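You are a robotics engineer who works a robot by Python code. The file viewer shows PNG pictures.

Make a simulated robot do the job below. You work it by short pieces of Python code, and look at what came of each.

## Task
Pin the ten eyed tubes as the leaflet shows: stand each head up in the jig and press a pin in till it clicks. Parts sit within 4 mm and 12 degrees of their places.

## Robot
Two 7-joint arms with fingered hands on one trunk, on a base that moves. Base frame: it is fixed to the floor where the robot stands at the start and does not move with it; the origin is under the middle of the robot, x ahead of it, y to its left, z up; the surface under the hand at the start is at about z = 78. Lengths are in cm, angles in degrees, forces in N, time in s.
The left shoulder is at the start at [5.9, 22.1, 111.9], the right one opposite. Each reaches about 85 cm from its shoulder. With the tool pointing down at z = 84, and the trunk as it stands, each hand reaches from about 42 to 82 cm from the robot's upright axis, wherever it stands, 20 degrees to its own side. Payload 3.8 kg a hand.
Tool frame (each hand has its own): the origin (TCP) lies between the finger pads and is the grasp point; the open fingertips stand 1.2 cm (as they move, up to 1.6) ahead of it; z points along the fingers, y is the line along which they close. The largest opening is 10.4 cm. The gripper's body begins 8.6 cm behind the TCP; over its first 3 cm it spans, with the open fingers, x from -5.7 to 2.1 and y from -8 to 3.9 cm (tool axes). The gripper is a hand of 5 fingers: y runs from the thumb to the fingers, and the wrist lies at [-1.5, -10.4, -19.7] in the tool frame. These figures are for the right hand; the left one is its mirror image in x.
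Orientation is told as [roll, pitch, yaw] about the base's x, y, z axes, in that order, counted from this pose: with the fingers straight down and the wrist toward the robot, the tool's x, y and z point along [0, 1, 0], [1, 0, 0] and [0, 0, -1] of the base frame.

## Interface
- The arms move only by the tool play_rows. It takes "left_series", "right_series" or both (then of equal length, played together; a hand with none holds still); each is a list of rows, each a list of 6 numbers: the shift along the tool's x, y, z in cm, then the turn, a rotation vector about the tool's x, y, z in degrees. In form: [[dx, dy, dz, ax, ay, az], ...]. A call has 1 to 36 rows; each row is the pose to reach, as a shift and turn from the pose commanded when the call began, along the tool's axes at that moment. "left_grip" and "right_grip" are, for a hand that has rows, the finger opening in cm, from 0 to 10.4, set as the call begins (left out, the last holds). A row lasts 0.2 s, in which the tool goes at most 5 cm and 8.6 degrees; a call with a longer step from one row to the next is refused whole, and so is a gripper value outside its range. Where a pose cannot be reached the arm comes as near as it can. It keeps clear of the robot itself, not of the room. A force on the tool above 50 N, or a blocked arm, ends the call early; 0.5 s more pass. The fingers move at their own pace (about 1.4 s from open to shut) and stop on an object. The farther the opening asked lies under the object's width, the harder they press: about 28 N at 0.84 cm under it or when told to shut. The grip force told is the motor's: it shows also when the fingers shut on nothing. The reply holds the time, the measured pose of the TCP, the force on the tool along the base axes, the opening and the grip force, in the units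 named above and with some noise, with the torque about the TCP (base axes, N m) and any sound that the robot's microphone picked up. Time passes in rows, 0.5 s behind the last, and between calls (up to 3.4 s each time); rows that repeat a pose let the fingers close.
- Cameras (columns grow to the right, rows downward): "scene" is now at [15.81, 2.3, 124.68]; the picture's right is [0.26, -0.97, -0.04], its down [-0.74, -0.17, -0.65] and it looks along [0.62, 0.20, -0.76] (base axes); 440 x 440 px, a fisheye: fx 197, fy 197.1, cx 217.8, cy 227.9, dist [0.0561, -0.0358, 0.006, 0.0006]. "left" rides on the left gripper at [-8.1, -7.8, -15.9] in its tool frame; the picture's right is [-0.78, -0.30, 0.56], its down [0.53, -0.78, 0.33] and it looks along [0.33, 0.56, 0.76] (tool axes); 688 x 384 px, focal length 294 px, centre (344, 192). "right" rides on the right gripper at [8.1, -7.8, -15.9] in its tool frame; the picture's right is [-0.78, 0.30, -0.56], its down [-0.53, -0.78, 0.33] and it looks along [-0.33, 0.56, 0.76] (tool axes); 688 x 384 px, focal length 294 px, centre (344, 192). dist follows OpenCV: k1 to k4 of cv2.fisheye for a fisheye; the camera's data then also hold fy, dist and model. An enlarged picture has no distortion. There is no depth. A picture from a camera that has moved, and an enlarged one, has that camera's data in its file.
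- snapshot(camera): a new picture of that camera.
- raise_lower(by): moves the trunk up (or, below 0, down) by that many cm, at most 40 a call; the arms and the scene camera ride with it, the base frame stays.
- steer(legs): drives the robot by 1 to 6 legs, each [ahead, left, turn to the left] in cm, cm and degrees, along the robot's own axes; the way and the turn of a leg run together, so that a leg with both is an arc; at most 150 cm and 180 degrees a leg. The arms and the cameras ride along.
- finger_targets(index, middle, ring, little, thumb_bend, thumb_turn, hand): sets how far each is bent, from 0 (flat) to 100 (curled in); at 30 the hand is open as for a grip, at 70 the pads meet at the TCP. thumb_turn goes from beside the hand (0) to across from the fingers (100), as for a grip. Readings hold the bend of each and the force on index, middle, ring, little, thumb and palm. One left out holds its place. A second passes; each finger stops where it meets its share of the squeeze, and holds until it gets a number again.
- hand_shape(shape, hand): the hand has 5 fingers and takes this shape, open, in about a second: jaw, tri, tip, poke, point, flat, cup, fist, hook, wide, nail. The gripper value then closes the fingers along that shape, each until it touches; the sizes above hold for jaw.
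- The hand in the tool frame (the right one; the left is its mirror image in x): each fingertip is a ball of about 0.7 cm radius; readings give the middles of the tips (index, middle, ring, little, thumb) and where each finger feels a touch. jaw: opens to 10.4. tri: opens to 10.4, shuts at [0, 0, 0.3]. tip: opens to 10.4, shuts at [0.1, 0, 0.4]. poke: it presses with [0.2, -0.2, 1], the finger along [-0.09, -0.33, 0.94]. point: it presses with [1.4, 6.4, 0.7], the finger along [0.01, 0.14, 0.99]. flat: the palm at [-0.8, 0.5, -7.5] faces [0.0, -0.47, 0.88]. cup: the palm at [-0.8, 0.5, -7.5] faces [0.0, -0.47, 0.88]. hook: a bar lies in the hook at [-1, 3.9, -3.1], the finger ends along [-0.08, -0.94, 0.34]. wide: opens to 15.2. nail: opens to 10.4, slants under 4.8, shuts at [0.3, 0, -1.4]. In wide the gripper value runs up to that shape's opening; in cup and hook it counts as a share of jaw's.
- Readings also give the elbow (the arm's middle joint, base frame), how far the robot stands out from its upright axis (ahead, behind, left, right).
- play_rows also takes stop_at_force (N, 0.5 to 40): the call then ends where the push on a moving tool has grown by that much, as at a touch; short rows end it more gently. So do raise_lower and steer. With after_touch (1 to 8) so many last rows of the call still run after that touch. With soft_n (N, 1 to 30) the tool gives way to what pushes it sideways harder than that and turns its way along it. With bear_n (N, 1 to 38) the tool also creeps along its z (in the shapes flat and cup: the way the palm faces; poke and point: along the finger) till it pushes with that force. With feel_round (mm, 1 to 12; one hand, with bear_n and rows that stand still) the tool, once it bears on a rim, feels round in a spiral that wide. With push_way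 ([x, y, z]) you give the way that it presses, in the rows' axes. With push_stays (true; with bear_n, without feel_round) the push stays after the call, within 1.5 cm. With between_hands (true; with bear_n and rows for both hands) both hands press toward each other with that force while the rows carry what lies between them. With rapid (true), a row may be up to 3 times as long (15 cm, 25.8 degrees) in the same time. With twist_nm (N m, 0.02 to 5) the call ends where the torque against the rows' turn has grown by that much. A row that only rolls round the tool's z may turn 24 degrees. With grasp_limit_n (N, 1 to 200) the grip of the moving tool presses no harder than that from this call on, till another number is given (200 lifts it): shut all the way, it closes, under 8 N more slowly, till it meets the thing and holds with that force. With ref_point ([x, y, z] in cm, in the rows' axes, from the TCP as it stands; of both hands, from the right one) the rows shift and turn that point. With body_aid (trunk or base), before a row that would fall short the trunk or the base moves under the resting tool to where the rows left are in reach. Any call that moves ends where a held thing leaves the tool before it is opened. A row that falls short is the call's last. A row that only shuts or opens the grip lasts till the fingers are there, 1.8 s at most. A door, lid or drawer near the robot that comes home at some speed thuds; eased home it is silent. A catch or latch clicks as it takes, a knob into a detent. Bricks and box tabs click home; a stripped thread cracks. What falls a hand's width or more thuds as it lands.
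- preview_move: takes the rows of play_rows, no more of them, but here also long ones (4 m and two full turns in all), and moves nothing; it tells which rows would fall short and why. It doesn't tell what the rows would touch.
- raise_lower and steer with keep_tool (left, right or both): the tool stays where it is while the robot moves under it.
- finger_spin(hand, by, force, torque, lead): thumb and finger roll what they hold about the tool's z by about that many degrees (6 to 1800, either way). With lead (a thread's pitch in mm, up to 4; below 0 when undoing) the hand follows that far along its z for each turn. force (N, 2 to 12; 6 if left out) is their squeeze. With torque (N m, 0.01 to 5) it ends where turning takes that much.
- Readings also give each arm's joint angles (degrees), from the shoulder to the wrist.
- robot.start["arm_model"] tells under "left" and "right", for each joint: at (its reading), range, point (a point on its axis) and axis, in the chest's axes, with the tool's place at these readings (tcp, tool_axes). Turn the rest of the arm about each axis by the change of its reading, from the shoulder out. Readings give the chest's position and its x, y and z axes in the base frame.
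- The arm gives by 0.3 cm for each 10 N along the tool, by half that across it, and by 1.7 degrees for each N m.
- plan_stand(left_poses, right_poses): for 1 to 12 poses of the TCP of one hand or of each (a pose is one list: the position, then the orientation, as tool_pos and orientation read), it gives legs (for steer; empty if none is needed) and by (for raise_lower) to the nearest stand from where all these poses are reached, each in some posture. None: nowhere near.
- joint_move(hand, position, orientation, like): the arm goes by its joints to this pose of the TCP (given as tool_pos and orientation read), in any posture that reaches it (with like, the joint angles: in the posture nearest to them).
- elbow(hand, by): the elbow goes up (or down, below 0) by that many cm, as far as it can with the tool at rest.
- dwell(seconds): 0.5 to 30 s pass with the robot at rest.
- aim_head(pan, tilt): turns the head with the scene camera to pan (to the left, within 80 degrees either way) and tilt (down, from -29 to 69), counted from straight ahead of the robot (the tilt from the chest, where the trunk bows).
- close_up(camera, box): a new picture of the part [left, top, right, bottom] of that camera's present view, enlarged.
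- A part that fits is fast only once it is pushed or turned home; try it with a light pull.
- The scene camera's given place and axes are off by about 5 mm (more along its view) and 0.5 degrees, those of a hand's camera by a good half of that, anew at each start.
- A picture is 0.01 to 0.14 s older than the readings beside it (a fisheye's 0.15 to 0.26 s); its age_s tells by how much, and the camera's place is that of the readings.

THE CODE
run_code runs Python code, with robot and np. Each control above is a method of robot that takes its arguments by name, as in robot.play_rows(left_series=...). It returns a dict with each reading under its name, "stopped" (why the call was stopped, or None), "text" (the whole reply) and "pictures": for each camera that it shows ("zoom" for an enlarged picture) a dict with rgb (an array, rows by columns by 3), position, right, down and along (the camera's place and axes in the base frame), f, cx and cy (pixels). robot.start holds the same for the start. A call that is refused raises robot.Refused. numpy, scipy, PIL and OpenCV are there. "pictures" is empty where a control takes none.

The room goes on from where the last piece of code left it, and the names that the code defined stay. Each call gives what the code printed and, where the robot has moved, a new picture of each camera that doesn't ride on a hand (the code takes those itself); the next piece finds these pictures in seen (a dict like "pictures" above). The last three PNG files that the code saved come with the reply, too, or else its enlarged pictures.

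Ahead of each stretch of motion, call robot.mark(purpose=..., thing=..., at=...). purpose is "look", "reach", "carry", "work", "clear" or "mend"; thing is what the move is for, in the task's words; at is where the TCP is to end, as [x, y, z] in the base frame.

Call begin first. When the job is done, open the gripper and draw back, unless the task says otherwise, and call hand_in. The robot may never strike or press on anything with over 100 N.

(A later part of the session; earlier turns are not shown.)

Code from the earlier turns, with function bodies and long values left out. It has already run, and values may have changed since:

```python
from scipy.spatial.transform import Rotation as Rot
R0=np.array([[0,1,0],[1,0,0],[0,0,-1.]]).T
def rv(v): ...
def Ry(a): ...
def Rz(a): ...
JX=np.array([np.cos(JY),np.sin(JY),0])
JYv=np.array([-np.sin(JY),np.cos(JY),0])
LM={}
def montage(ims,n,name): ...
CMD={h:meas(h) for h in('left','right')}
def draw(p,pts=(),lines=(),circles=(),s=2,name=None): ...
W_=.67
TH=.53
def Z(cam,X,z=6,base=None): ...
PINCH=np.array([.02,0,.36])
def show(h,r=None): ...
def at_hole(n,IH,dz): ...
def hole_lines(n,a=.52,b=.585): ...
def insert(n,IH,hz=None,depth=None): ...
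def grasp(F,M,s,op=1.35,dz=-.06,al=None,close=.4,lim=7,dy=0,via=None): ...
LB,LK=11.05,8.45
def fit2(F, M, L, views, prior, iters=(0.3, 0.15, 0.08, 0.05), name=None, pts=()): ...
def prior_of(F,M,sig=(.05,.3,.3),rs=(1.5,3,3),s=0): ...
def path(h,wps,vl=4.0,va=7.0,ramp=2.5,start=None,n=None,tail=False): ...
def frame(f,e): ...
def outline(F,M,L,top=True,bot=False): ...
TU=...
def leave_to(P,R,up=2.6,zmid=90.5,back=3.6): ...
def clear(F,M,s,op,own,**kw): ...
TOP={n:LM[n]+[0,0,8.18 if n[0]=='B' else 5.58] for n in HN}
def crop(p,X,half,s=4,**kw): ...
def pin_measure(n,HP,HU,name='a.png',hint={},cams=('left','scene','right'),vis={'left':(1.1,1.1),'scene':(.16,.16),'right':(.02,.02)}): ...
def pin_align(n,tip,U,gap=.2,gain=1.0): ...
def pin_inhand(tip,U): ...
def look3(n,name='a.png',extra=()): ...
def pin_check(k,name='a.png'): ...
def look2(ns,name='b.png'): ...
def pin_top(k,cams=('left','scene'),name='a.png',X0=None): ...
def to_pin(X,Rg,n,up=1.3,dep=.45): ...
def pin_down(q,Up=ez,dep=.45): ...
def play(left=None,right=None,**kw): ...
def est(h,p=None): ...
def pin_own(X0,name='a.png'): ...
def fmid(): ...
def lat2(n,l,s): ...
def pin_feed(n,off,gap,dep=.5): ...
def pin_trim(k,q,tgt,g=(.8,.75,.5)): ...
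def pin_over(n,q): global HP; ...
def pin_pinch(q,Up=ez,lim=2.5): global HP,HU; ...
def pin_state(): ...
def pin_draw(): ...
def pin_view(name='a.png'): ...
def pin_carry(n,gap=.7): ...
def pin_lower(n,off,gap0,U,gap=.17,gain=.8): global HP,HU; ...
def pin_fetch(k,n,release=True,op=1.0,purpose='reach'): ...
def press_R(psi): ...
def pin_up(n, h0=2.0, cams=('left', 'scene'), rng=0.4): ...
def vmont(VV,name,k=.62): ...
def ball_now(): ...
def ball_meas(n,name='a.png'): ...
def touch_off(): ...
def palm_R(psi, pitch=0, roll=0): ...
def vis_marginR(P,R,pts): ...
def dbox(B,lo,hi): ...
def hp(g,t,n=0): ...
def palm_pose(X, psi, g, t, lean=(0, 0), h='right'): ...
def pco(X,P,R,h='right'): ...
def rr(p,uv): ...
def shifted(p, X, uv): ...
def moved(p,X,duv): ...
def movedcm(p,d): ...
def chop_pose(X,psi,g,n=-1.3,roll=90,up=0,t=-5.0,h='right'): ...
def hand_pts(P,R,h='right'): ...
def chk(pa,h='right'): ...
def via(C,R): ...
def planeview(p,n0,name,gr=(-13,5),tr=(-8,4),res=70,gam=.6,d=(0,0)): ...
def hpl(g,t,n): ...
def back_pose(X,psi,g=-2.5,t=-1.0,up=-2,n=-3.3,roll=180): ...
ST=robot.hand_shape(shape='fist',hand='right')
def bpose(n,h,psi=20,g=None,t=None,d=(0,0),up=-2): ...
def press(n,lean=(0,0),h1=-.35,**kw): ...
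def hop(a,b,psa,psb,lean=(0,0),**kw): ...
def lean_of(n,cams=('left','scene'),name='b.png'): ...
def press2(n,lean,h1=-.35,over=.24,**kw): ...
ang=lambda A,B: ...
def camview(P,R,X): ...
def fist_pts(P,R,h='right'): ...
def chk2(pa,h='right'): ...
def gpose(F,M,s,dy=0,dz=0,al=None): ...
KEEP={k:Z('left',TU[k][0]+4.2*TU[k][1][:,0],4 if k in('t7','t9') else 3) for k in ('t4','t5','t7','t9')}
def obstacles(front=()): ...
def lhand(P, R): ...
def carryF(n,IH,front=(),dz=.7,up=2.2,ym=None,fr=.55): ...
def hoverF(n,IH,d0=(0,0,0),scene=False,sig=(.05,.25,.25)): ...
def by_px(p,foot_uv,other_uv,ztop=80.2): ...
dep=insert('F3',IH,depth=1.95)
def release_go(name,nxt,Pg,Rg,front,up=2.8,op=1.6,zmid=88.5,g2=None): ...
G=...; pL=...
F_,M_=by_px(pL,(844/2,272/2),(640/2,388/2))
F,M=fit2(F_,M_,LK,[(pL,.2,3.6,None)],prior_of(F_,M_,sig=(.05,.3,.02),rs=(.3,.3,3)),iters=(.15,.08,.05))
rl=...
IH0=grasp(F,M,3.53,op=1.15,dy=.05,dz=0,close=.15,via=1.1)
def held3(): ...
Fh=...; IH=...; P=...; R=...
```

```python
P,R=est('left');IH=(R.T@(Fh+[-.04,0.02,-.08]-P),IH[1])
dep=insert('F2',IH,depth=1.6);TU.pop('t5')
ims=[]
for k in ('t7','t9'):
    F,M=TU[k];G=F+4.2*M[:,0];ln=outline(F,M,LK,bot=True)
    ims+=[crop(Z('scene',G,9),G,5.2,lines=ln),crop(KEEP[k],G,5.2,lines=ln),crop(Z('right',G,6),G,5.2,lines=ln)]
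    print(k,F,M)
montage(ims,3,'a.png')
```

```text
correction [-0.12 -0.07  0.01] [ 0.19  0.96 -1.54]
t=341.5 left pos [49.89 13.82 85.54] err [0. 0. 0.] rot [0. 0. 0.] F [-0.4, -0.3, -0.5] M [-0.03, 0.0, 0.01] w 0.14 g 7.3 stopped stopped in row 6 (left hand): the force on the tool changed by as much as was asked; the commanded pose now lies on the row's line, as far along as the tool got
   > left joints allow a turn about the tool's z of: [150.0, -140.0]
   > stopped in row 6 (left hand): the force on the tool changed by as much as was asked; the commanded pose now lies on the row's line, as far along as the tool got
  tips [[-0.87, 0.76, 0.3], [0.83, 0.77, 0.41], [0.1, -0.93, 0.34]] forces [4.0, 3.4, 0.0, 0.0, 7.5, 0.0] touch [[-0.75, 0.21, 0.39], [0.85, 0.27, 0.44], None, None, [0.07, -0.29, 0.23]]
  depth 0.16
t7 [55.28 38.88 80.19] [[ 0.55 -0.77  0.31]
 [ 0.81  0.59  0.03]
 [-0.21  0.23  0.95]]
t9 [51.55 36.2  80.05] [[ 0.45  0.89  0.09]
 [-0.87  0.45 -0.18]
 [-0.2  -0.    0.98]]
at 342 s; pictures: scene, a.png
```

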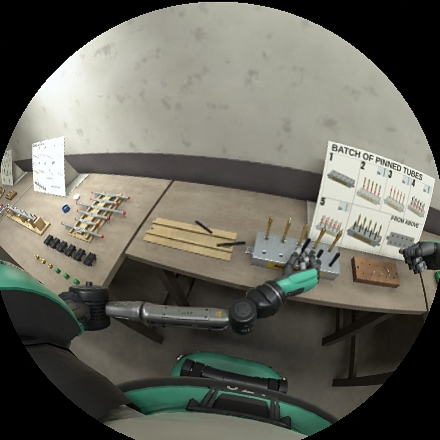

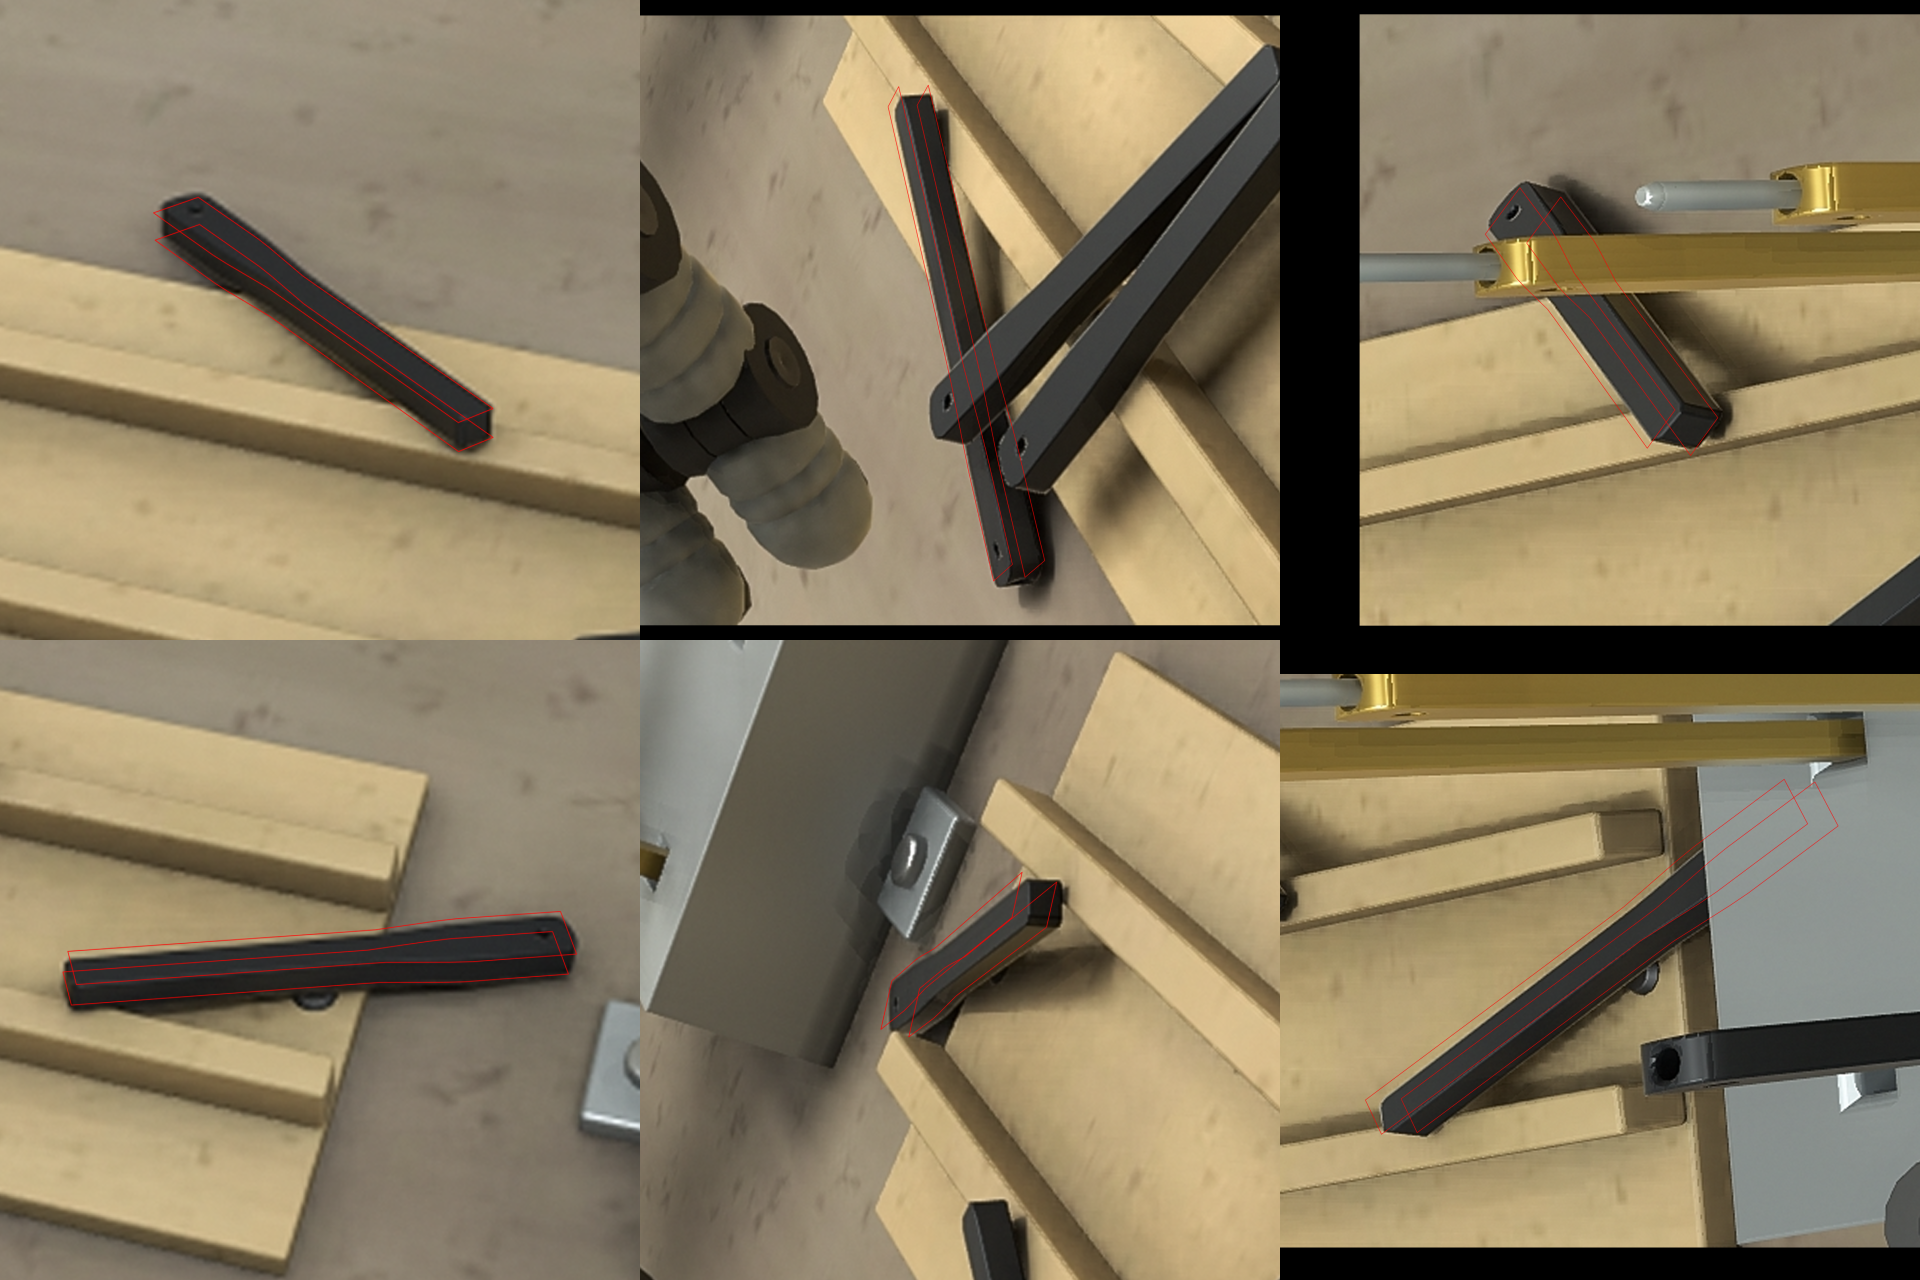

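```python
def hoverF(n,IH,d0=(0,0,0),scene=False,sig=(.05,.25,.25),low=False):
    P,R=est('left');F,M=P+R@IH[0]+d0,R@IH[1];sg=-(M.T@(F-P))[0]
    ps=[Z('left',F+2.5*M[:,0],2.8),Z('right',F+5*M[:,0],6),Z('scene',F+3*M[:,0],10)]
    zs=[Z('left',LM[n]+[0,0,1.5],2.5),Z('right',LM[n]+[0,0,.4],6),Z('scene',LM[n]+[0,0,.4],14)]
    s0=max(.2,LM[n][2]+.55-F[2])
    views=[(ps[0],s0,sg-1.3,None),(ps[1],sg+1.5,8.1,None)]+([(ps[1],.15,1.3,None)] if low else [])+([(ps[2],.2,sg-1.7,None)] if scene else [])
    Fh,Mh=fit2(F,M,LK,views,prior_of(F,M,sig=sig,rs=(1.5,3,3),s=sg),iters=(.24,.15,.08,.05),name='a.png')
    print('foot-hole',Fh-LM[n],'axis',Mh[:,0].round(3),'yaw',np.degrees(np.arctan2(-Mh[0,1],Mh[1,1])).round(1),'grip point in tool',R.T@(Fh+sg*Mh[:,0]-P))
    V=[Fh+Mh@[0,a*W_/2,b*TH/2] for a,b in((1,1),(1,-1),(-1,-1),(-1,1))];ln=hole_lines(n)+[(V[i],V[(i+1)%4]) for i in range(4)]
    bl=[(LM[k]+s*JYv*W_/2*np.array([1,1,0])+JX*s*TH/2,LM[k]+s*JYv*W_/2+JX*s*TH/2+[0,0,4]) for k in('B0','B1','B2','B3','B4') for s in(-1,1) if abs(LM[k][1]-LM[n][1])<10]
    montage([crop(zs[0],LM[n]+[0,0,1.5],4,lines=ln+bl),crop(zs[1],LM[n]+[0,0,.4],2.2,lines=ln),crop(zs[2],LM[n]+[0,0,.4],2.2,lines=ln)],3,'b.png')
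    return Fh,Mh,(R.T@(Fh-P),R.T@Mh),zs
Fh,Mh,IHn,zs=hoverF('F2',IH)
draw(zs[2],s=2,name='c.png');
```

```text
fit dx [ 0.01  0.17  0.03  1.29  1.66 -3.93] sd [0.05 0.02 0.03 0.51 0.23 0.58] inl 1.00 n 61
foot-hole [-0.09  0.25 -0.15] axis [ 0.03 -0.07  1.  ] yaw 0.3 grip point in tool [ 0.02 -0.01  0.46]
at 342 s; pictures: a.png, b.png, c.png
```

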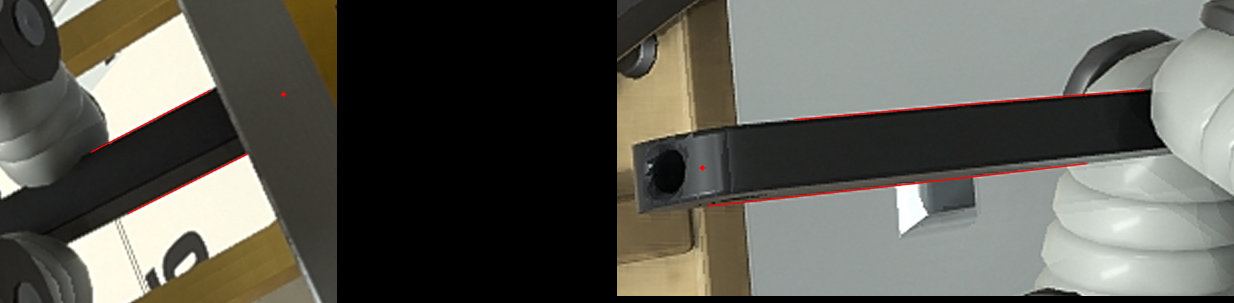

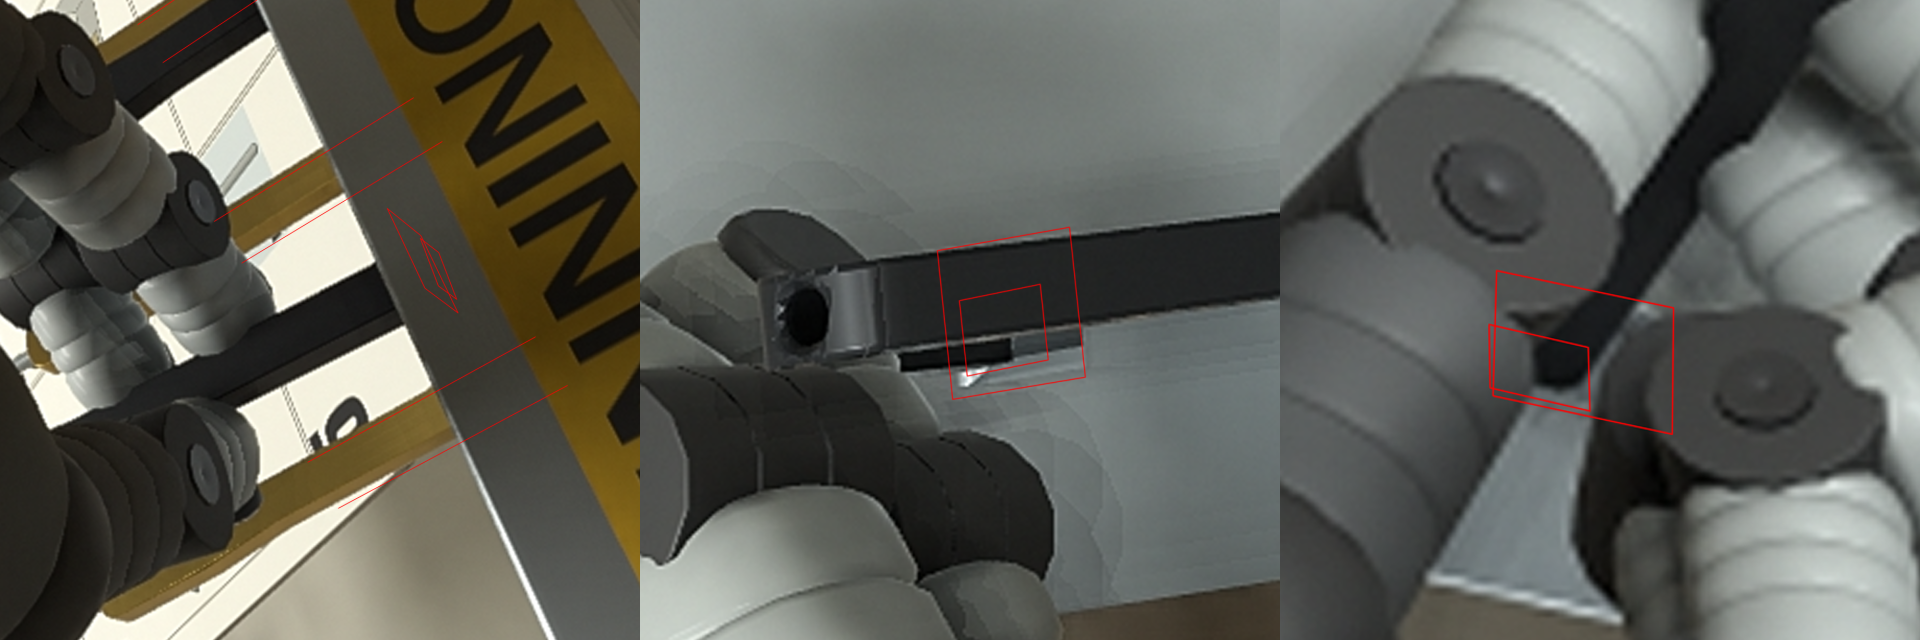

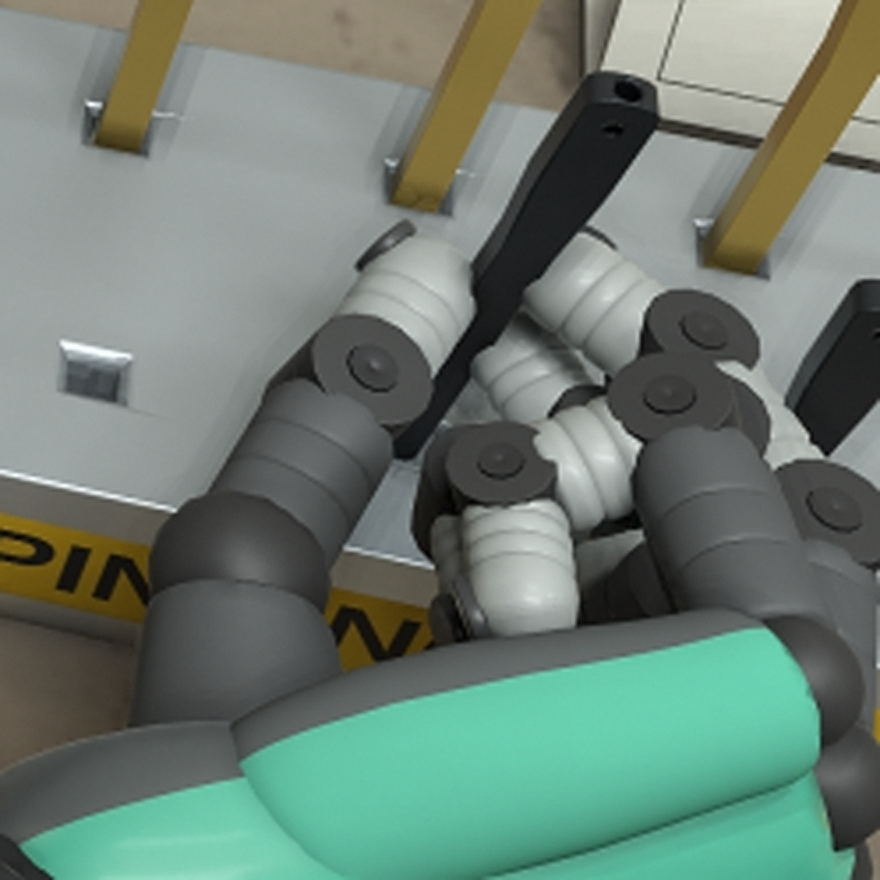

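```python
P,R=est('left');IH=(R.T@(Fh+.28*Mh[:,0]+[0,.02,0]-P),IHn[1])
Pt,Rt=at_hole('F2',IH,.3);print(Pt-P,np.degrees(Rot.from_matrix(Rt@R.T).as_rotvec()))
robot.mark(purpose='mend',thing='third black tube',at=[float(v) for v in Pt-[0,0,1.6]])
r=play(left=path('left',[(Pt,Rt)],vl=.5,va=2.5,tail=True));show('left')
Fh,Mh,IHn,zs=hoverF('F2',IH)
```

```text
[0.   0.   0.17] [-4.13 -1.4  -1.61]
t=343.1 left pos [50.07 13.88 85.7 ] err [ 0.16  0.09 -0.02] rot [0.23 0.31 0.07] F [0.0, -0.2, -1.6] M [0.0, 0.02, -0.01] w 0.06 g 6.5 stopped None
   > left joints allow a turn about the tool's z of: [150.0, -140.0]
  tips [[-0.87, 0.76, 0.3], [0.87, 0.73, 0.41], [0.0, -1.03, 0.26]] forces [4.4, 3.1, 0.1, 0.0, 7.4, 0.1] touch [[-0.9, 0.26, 0.36], [0.84, 0.26, 0.42], None, None, [0.07, -0.39, 0.27]]
fit dx [ 0.   -0.15 -0.02 -1.05 -0.61  2.53] sd [0.05 0.02 0.02 0.46 0.2  0.6 ] inl 1.00 n 66
foot-hole [ 0.1  -0.08  0.28] axis [-0.    0.04  1.  ] yaw -2.3 grip point in tool [ 0.01 -0.03  0.45]
at 343 s; pictures: scene, a.png, b.png
```

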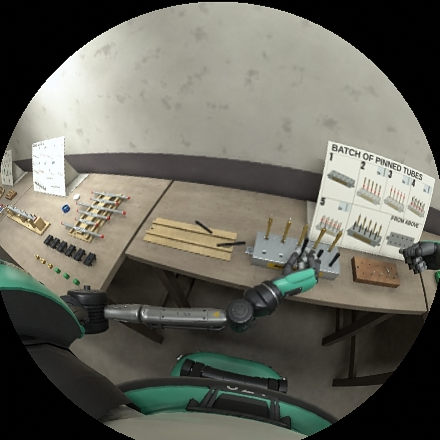

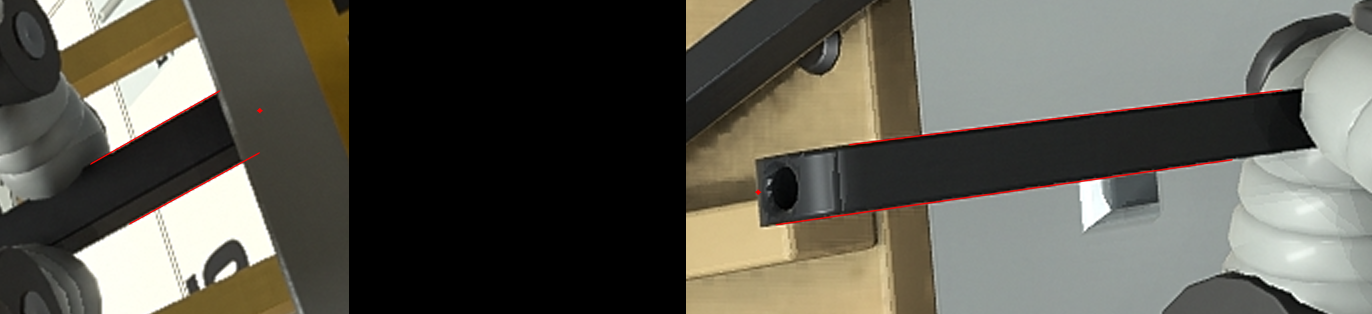

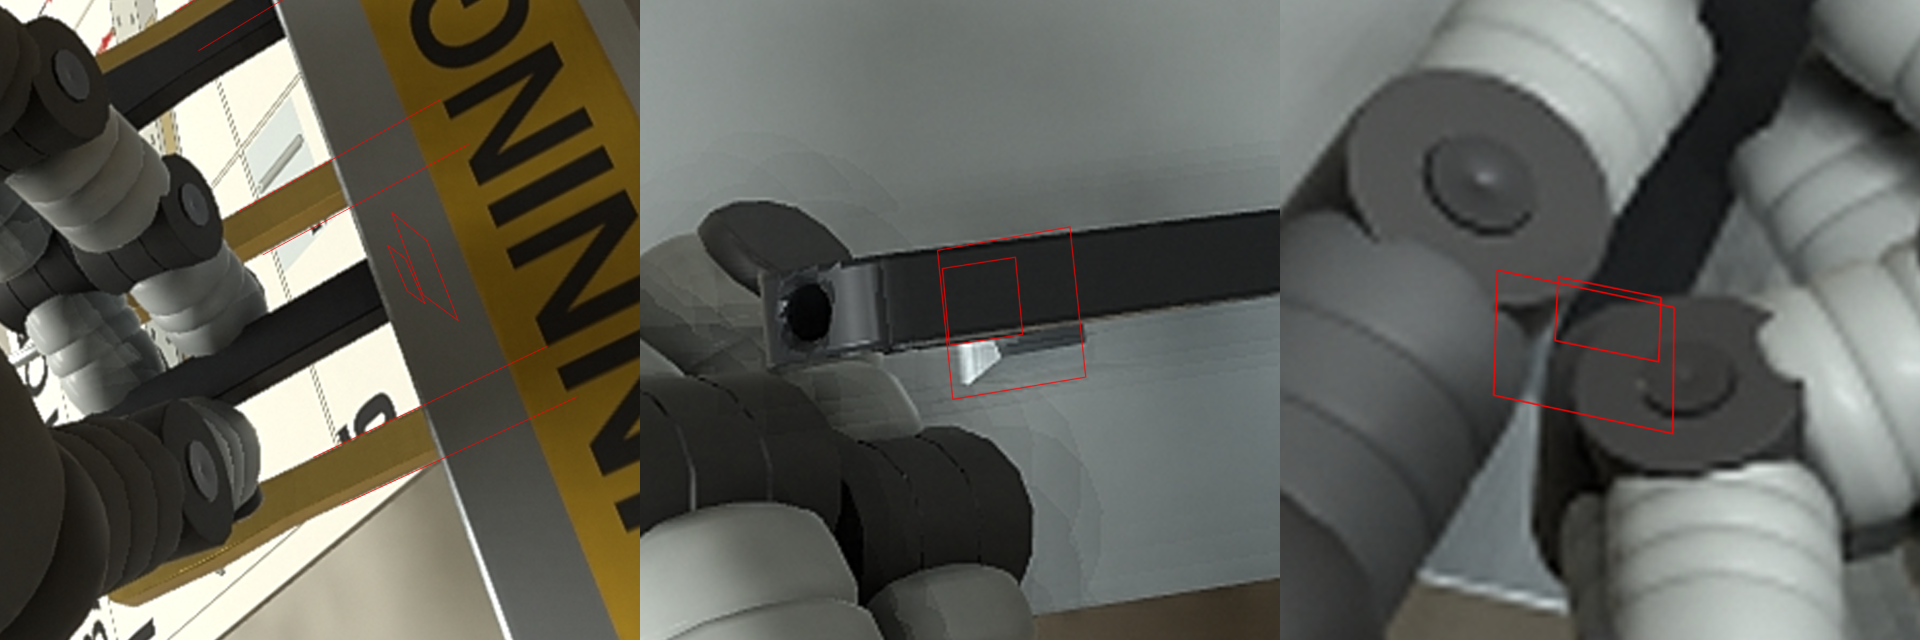

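```python
Pc,Rc=CMD['left'];Rn=rv([1.2,0,0])@Rc
d=np.array([-.08,0,0])
robot.mark(purpose='carry',thing='third black tube',at=[float(v) for v in Pc-[0,0,1.6]])
r=play(left=[(Pc+d*min(1,z/.2)-[0,0,z],Rn) for z in (.1,.3,.6,1.0,1.35,1.55,1.6)],stop_at_force=3);show('left')
P,R=est('left');print(P+R@IHn[0]-LM['F2']);draw(Z('scene',LM['F2']+[0,0,2],12),s=2,name='c.png');
```

```text
t=344.9 left pos [49.91 13.79 84.14] err [ 0.08 -0.    0.02] rot [ 0.32  0.12 -0.42] F [0.5, 1.3, 0.5] M [0.04, -0.05, 0.03] w 0.05 g 6.7 stopped None
   > left joints allow a turn about the tool's z of: [150.0, -140.0]
  tips [[-0.87, 0.76, 0.3], [0.93, 0.76, 0.5], [0.0, -1.03, 0.26]] forces [3.6, 3.9, 0.0, 0.1, 8.3, 0.1] touch [[-0.92, 0.23, 0.47], [0.9, 0.22, 0.45], None, None, [-0.02, -0.4, 0.29]]
[ 0.01 -0.05 -1.29]
at 345 s; pictures: scene, c.png
```

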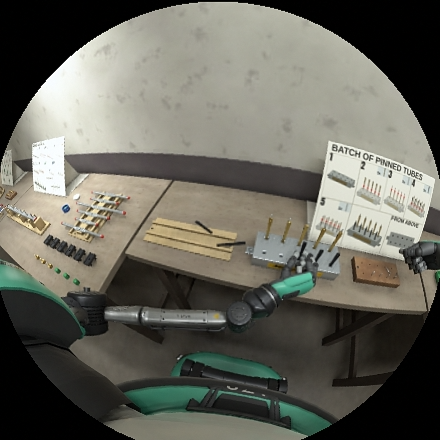

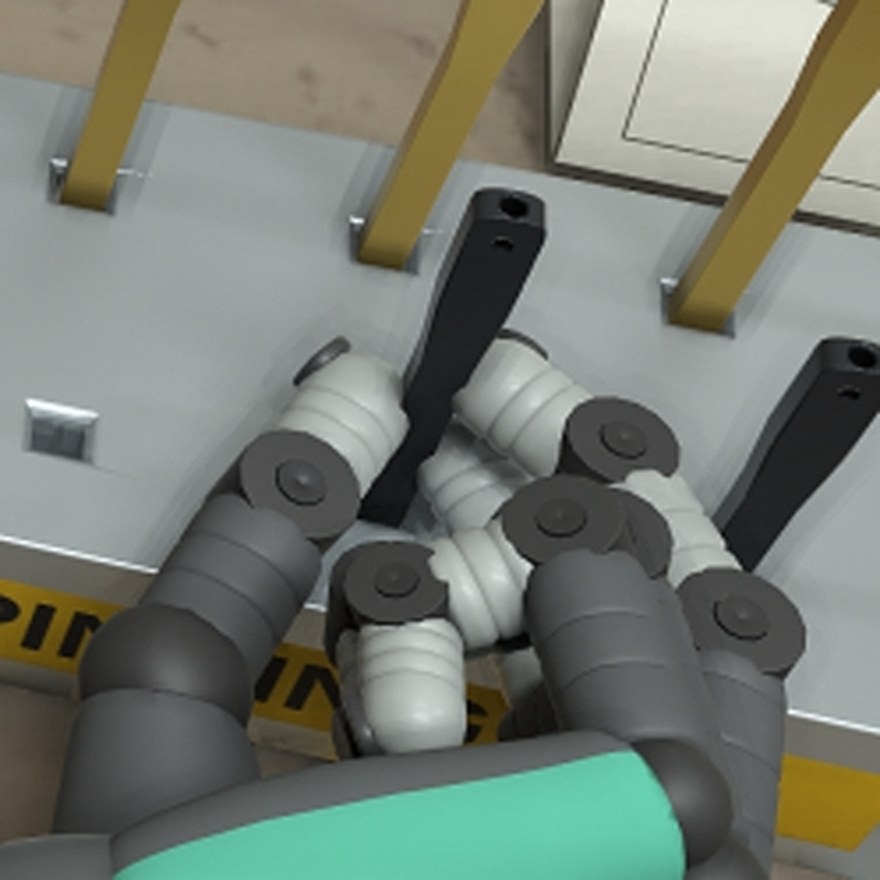

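```python
def rest_prior(F0,M0,k):
    xr={'t7':lambda y:56.17+.022*(y-51),'t9':lambda y:51.82+.022*(y-51)}[k]
    def pr(F,M):
        cs=[F+M@[LK-.15,a*.45,-TH/2] for a in(-1,1)];low=min(c[2] for c in cs)
        # lowest bottom edge over the rail's edge
        zz=[]
        for a in(-1,1):
            A=F+M@[0,a*W_/2,-TH/2];s=(xr(A[1]+.5*np.sign(M[1,0]))-A[0])/M[0,0];zz.append(A[2]+max(s,0)*M[2,0])
        return np.r_[M0.T@(F-F0)/[.15,.3,.3],np.degrees(Rot.from_matrix(M0.T@M).as_rotvec())/[5,3,3],(low-78.0)/.03,(min(zz)-79.67)/.03]
    return pr
FIT={}
for k in ('t7','t9'):
    F,M=TU[k];G=F+4.2*M[:,0]
    pS=Z('scene',G,9);pR=Z('right',G,6);pK=KEEP[k]
    views=[(pS,.3,8.1,None),(pR,.3,4.8,None)]+([(pK,.3,4,None)] if k=='t7' else [(pK,.5,7,None)])
    F2,M2=fit2(F,M,LK,views,rest_prior(F,M,k),name=k+'.png');FIT[k]=(F2,M2)
    print(k,F2,F2+LK*M2[:,0],'heading',np.degrees(np.arctan2(M2[1,0],M2[0,0])).round(1),'slope',np.degrees(np.arcsin(M2[2,0])).round(1),'roll',np.degrees(np.arcsin(M2[2,1])).round(1))
pS=Z('scene',[53.2,32.3,79],12)
def railbox(x0,x1,y0,z0,z1):
    f=lambda x,y,z:np.array([x+.022*(y-51),y,z]);return [(f(x0,y0,z1),f(x1,y0,z1)),(f(x0,y0,z1),f(x0,y0+4,z1)),(f(x1,y0,z1),f(x1,y0+4,z1)),(f(x0,y0,z1),f(x0,y0,z0))]
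draw(pS,lines=railbox(51.03,51.82,32.3,78.55,79.67)+railbox(55.37,56.17,32.3,78.55,79.67)+railbox(48.1,58.1,31.8,78,78.55)+outline(*FIT['t9'],LK),s=2,name='c.png');
```

```text
fit dx [ 0.05 -0.07 -0.03 -2.75  0.16 -0.82] sd [0.11 0.01 0.01 1.6  0.15 0.16] inl 0.98 n 167
t7 [55.36 38.88 80.14] [60.13 45.61 78.32] heading 54.7 slope -12.4 roll 10.7
fit dx [-2.42 -0.04 -0.13 -1.8   0.6   0.08] sd [0.39 0.01 0.01 2.11 0.13 0.13] inl 0.93 n 174
t9 [50.42 38.32 80.4 ] [54.19 30.96 78.63] heading -62.9 slope -12.1 roll -1.7
at 345 s; pictures: t7.png, t9.png, c.png
```

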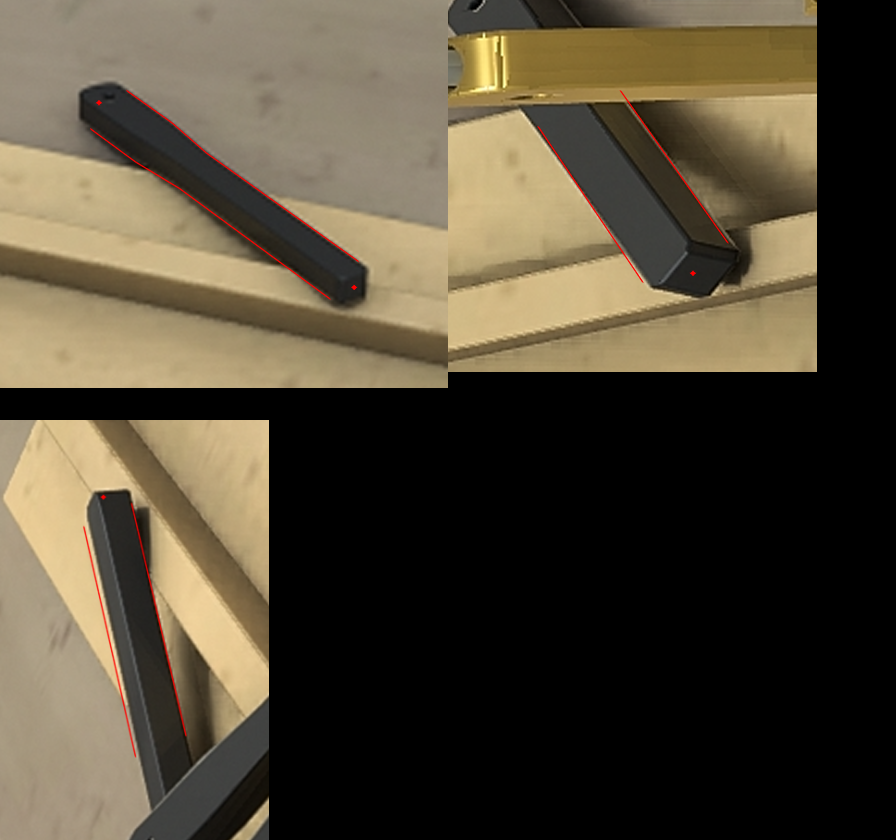

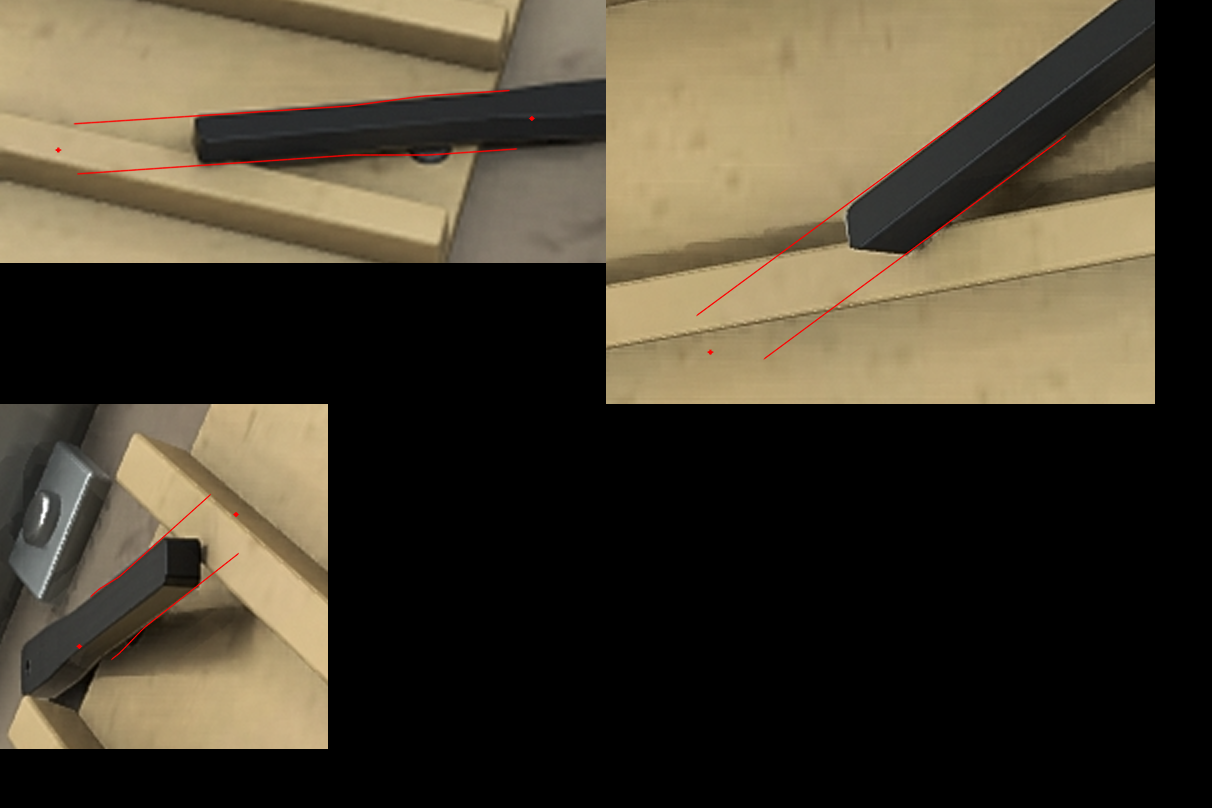

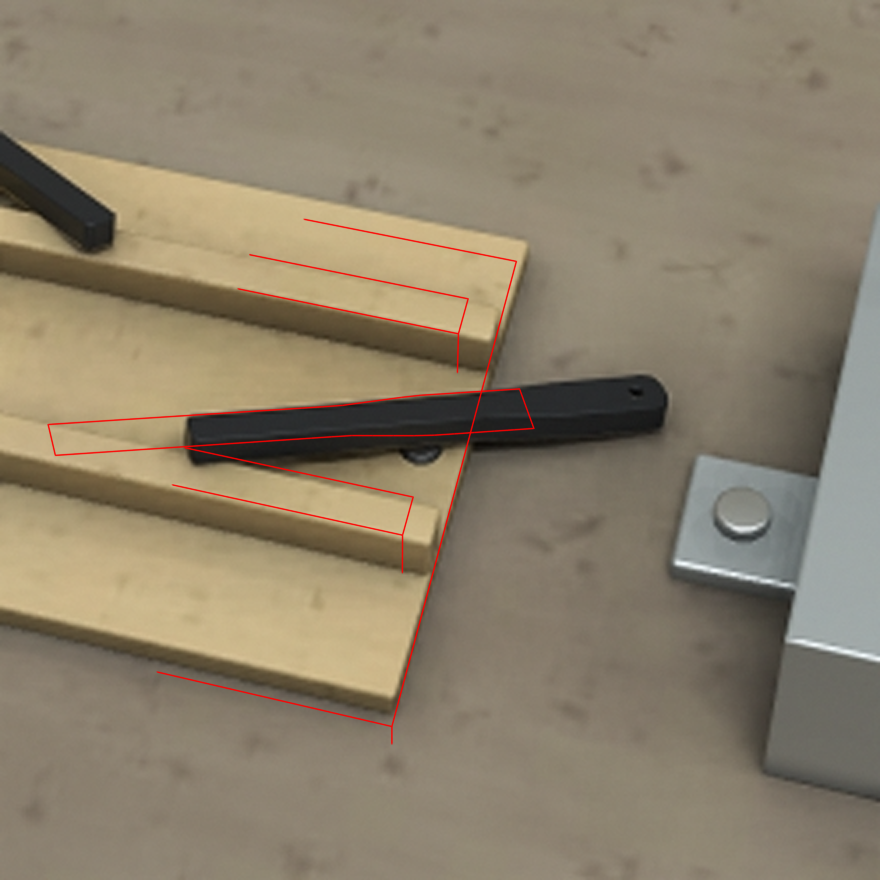

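```python
def dist_rack(X):
    x=X[0]-.022*(X[1]-51);d=[X[2]-78.0]
    def bx(x0,x1,y0,zt_): return np.sqrt(max(x0-x,x-x1,0)**2+max(y0-X[1],0)**2+max(X[2]-zt_,0)**2)
    d+=[bx(51.03,51.82,31.85,79.67),bx(55.37,56.17,31.85,79.67),bx(48.5,58.65,31.75,78.55)]
    return min(d)
TU['t7']=FIT['t7'];F,M=FIT['t9'];TU['t9']=frame(F+2.4*M[:,0]+[0,0,.04],F+10.85*M[:,0]+[0,0,.17])
def gsearch(F,M,op=1.1,ss=np.arange(3,7,.1),show_=5):
    out=[];o=op/2+.75
    B=np.array([[-.88,o,.4],[.9,o,.4],[0,-o-.03,.3]]);Bc=np.array([[-.88,1.03,.4],[.9,1.03,.4],[0,-1.03,.3]])
    for s in ss:
      for ro in (-15,-10,-5,0,5):
        for pi in (0,-3,-6,-9):
          for dz in (-.05,0,.05,.1,.15):
            R=M@rv([ro,0,0])@Ry(pi)@Rz(-90)@R0;P=F+s*M[:,0]+dz*M[:,2]-R@PINCH
            c=[dist_rack(P+R@b)-.7 for b in B];hh=[(M.T@(P+R@b-F))[2] for b in Bc]
            if max(np.abs(hh))<.16: out.append((min(c)-.4*max(np.abs(hh)),s,ro,pi,dz,np.round(c,2),np.round(hh,2)))
    out.sort(key=lambda t:-t[0])
    for t in out[:show_]: print(np.round(t[:5],2),t[5],t[6])
    return out
o=gsearch(*TU['t7'],show_=12)
G=TU['t7'][0]+5*TU['t7'][1][:,0]
draw(Z('scene',G,12),lines=railbox(55.37,56.17,40,78.55,79.67)+railbox(48.5,58.65,40,78,78.55)+outline(*TU['t7'],LK),s=2,name='c.png');
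```

```text
[-0.   4.4 -5.   0.   0.1] [0.06 0.22 0.11] [0.15 0.15 0.07]
[-0.   4.3 -5.   0.   0.1] [0.08 0.25 0.06] [0.15 0.15 0.07]
[-0.01  4.3  -5.    0.    0.05] [0.03 0.2  0.04] [0.1  0.1  0.02]
[-0.02  4.5  -5.    0.    0.1 ] [0.04 0.2  0.16] [0.15 0.15 0.07]
[-0.03  4.4  -5.    0.    0.05] [0.01 0.18 0.1 ] [0.1  0.1  0.02]
[ -0.03   4.4  -10.     0.     0.  ] [0.07 0.24 0.02] [ 0.14  0.14 -0.12]
[-0.03  5.3  -5.    0.    0.1 ] [0.03 0.03 0.04] [0.15 0.15 0.07]
[-0.04  4.3  -5.    0.    0.  ] [-0.02  0.15  0.03] [ 0.05  0.05 -0.03]
[-0.04  4.6  -5.    0.    0.1 ] [0.02 0.18 0.19] [0.15 0.15 0.07]
[-0.05  4.2  -5.    0.    0.  ] [ 0.    0.16 -0.03] [ 0.05  0.05 -0.03]
[-0.05  5.4  -5.    0.    0.1 ] [0.04 0.01 0.02] [0.15 0.15 0.07]
[-0.05  5.2  -5.    0.    0.1 ] [0.01 0.05 0.06] [0.15 0.15 0.07]
at 345 s; pictures: c.png
```

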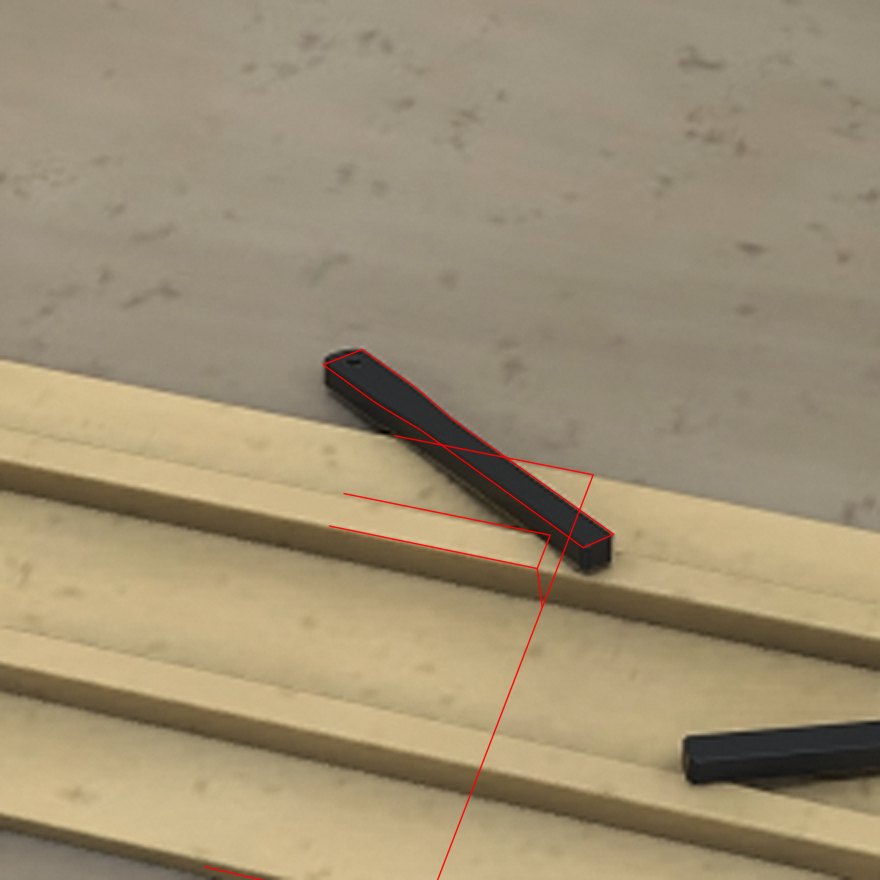

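```python
F,M=TU['t7'];Mg=M@rv([-7,0,0])
Pg,Rg=gpose(F,Mg,4.4,dz=.04,al=0)
release_go('third black tube','fourth black tube',Pg,Rg,['F4','F3','F2'],up=2.6,zmid=87.5)
print(ST['left_joint angles'])
G=F+4.4*M[:,0];pL=Z('left',G,2.2)
rl=railbox(55.37,56.17,39,78.55,79.67)+railbox(55.37,56.17,42,78.55,79.67)+railbox(48.5,58.65,39,78,78.55)
draw(pL,lines=outline(F,M,LK,bot=True)+rl,s=2,name='c.png');draw(Z('scene',LM['F3']+[0,0,3],8),pts=[TOP['F4'],TOP['F3'],TOP['F2']],s=2,name='b.png');
```

```text
t=346.7 left pos [49.9  13.76 84.15] err [ 0.07 -0.03  0.03] rot [ 0.12  0.13 -0.32] F [-0.4, -0.6, -0.1] M [0.01, 0.0, -0.02] w 1.45 g 0.1 stopped None
   > left_mean force: [0.0, 0.34, 0.0]
   > right_mean force: [-0.08, 0.08, 0.11]
   > left joints allow a turn about the tool's z of: [150.0, -140.0]
  tips [[-0.89, 1.41, 0.4], [0.91, 1.49, 0.33], [-0.02, -1.62, 0.22]] forces [0.0, 0.0, 0.0, 0.0, 0.0, 0.0] touch None
19 every row is in reach
[-0.1, 1.8, 2.3, 3.4, 4.7, 6.1, 6.7, 7.0, 7.2, 6.8, 6.7, 7.1, 8.5, 10.6, 13.2, 15.4, 16.6, 16.8, 16.9]
t=351.0 left pos [58.18 42.47 82.12] err [ 0.28  0.05 -0.06] rot [-0.04  0.04 -0.35] F [0.5, 1.3, -0.3] M [-0.01, -0.02, -0.02] w 1.46 g 0.0 stopped None
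   > left joints allow a turn about the tool's z of: [100.0, -190.0]
  tips [[-0.89, 1.41, 0.4], [0.91, 1.49, 0.33], [-0.02, -1.62, 0.22]] forces [0.1, 0.1, 0.1, 0.1, 0.0, 0.1] touch None
[44.4, 48.0, -34.3, 97.9, 72.4, -70.0, -4.0]
at 351 s; pictures: scene, c.png, b.png
```

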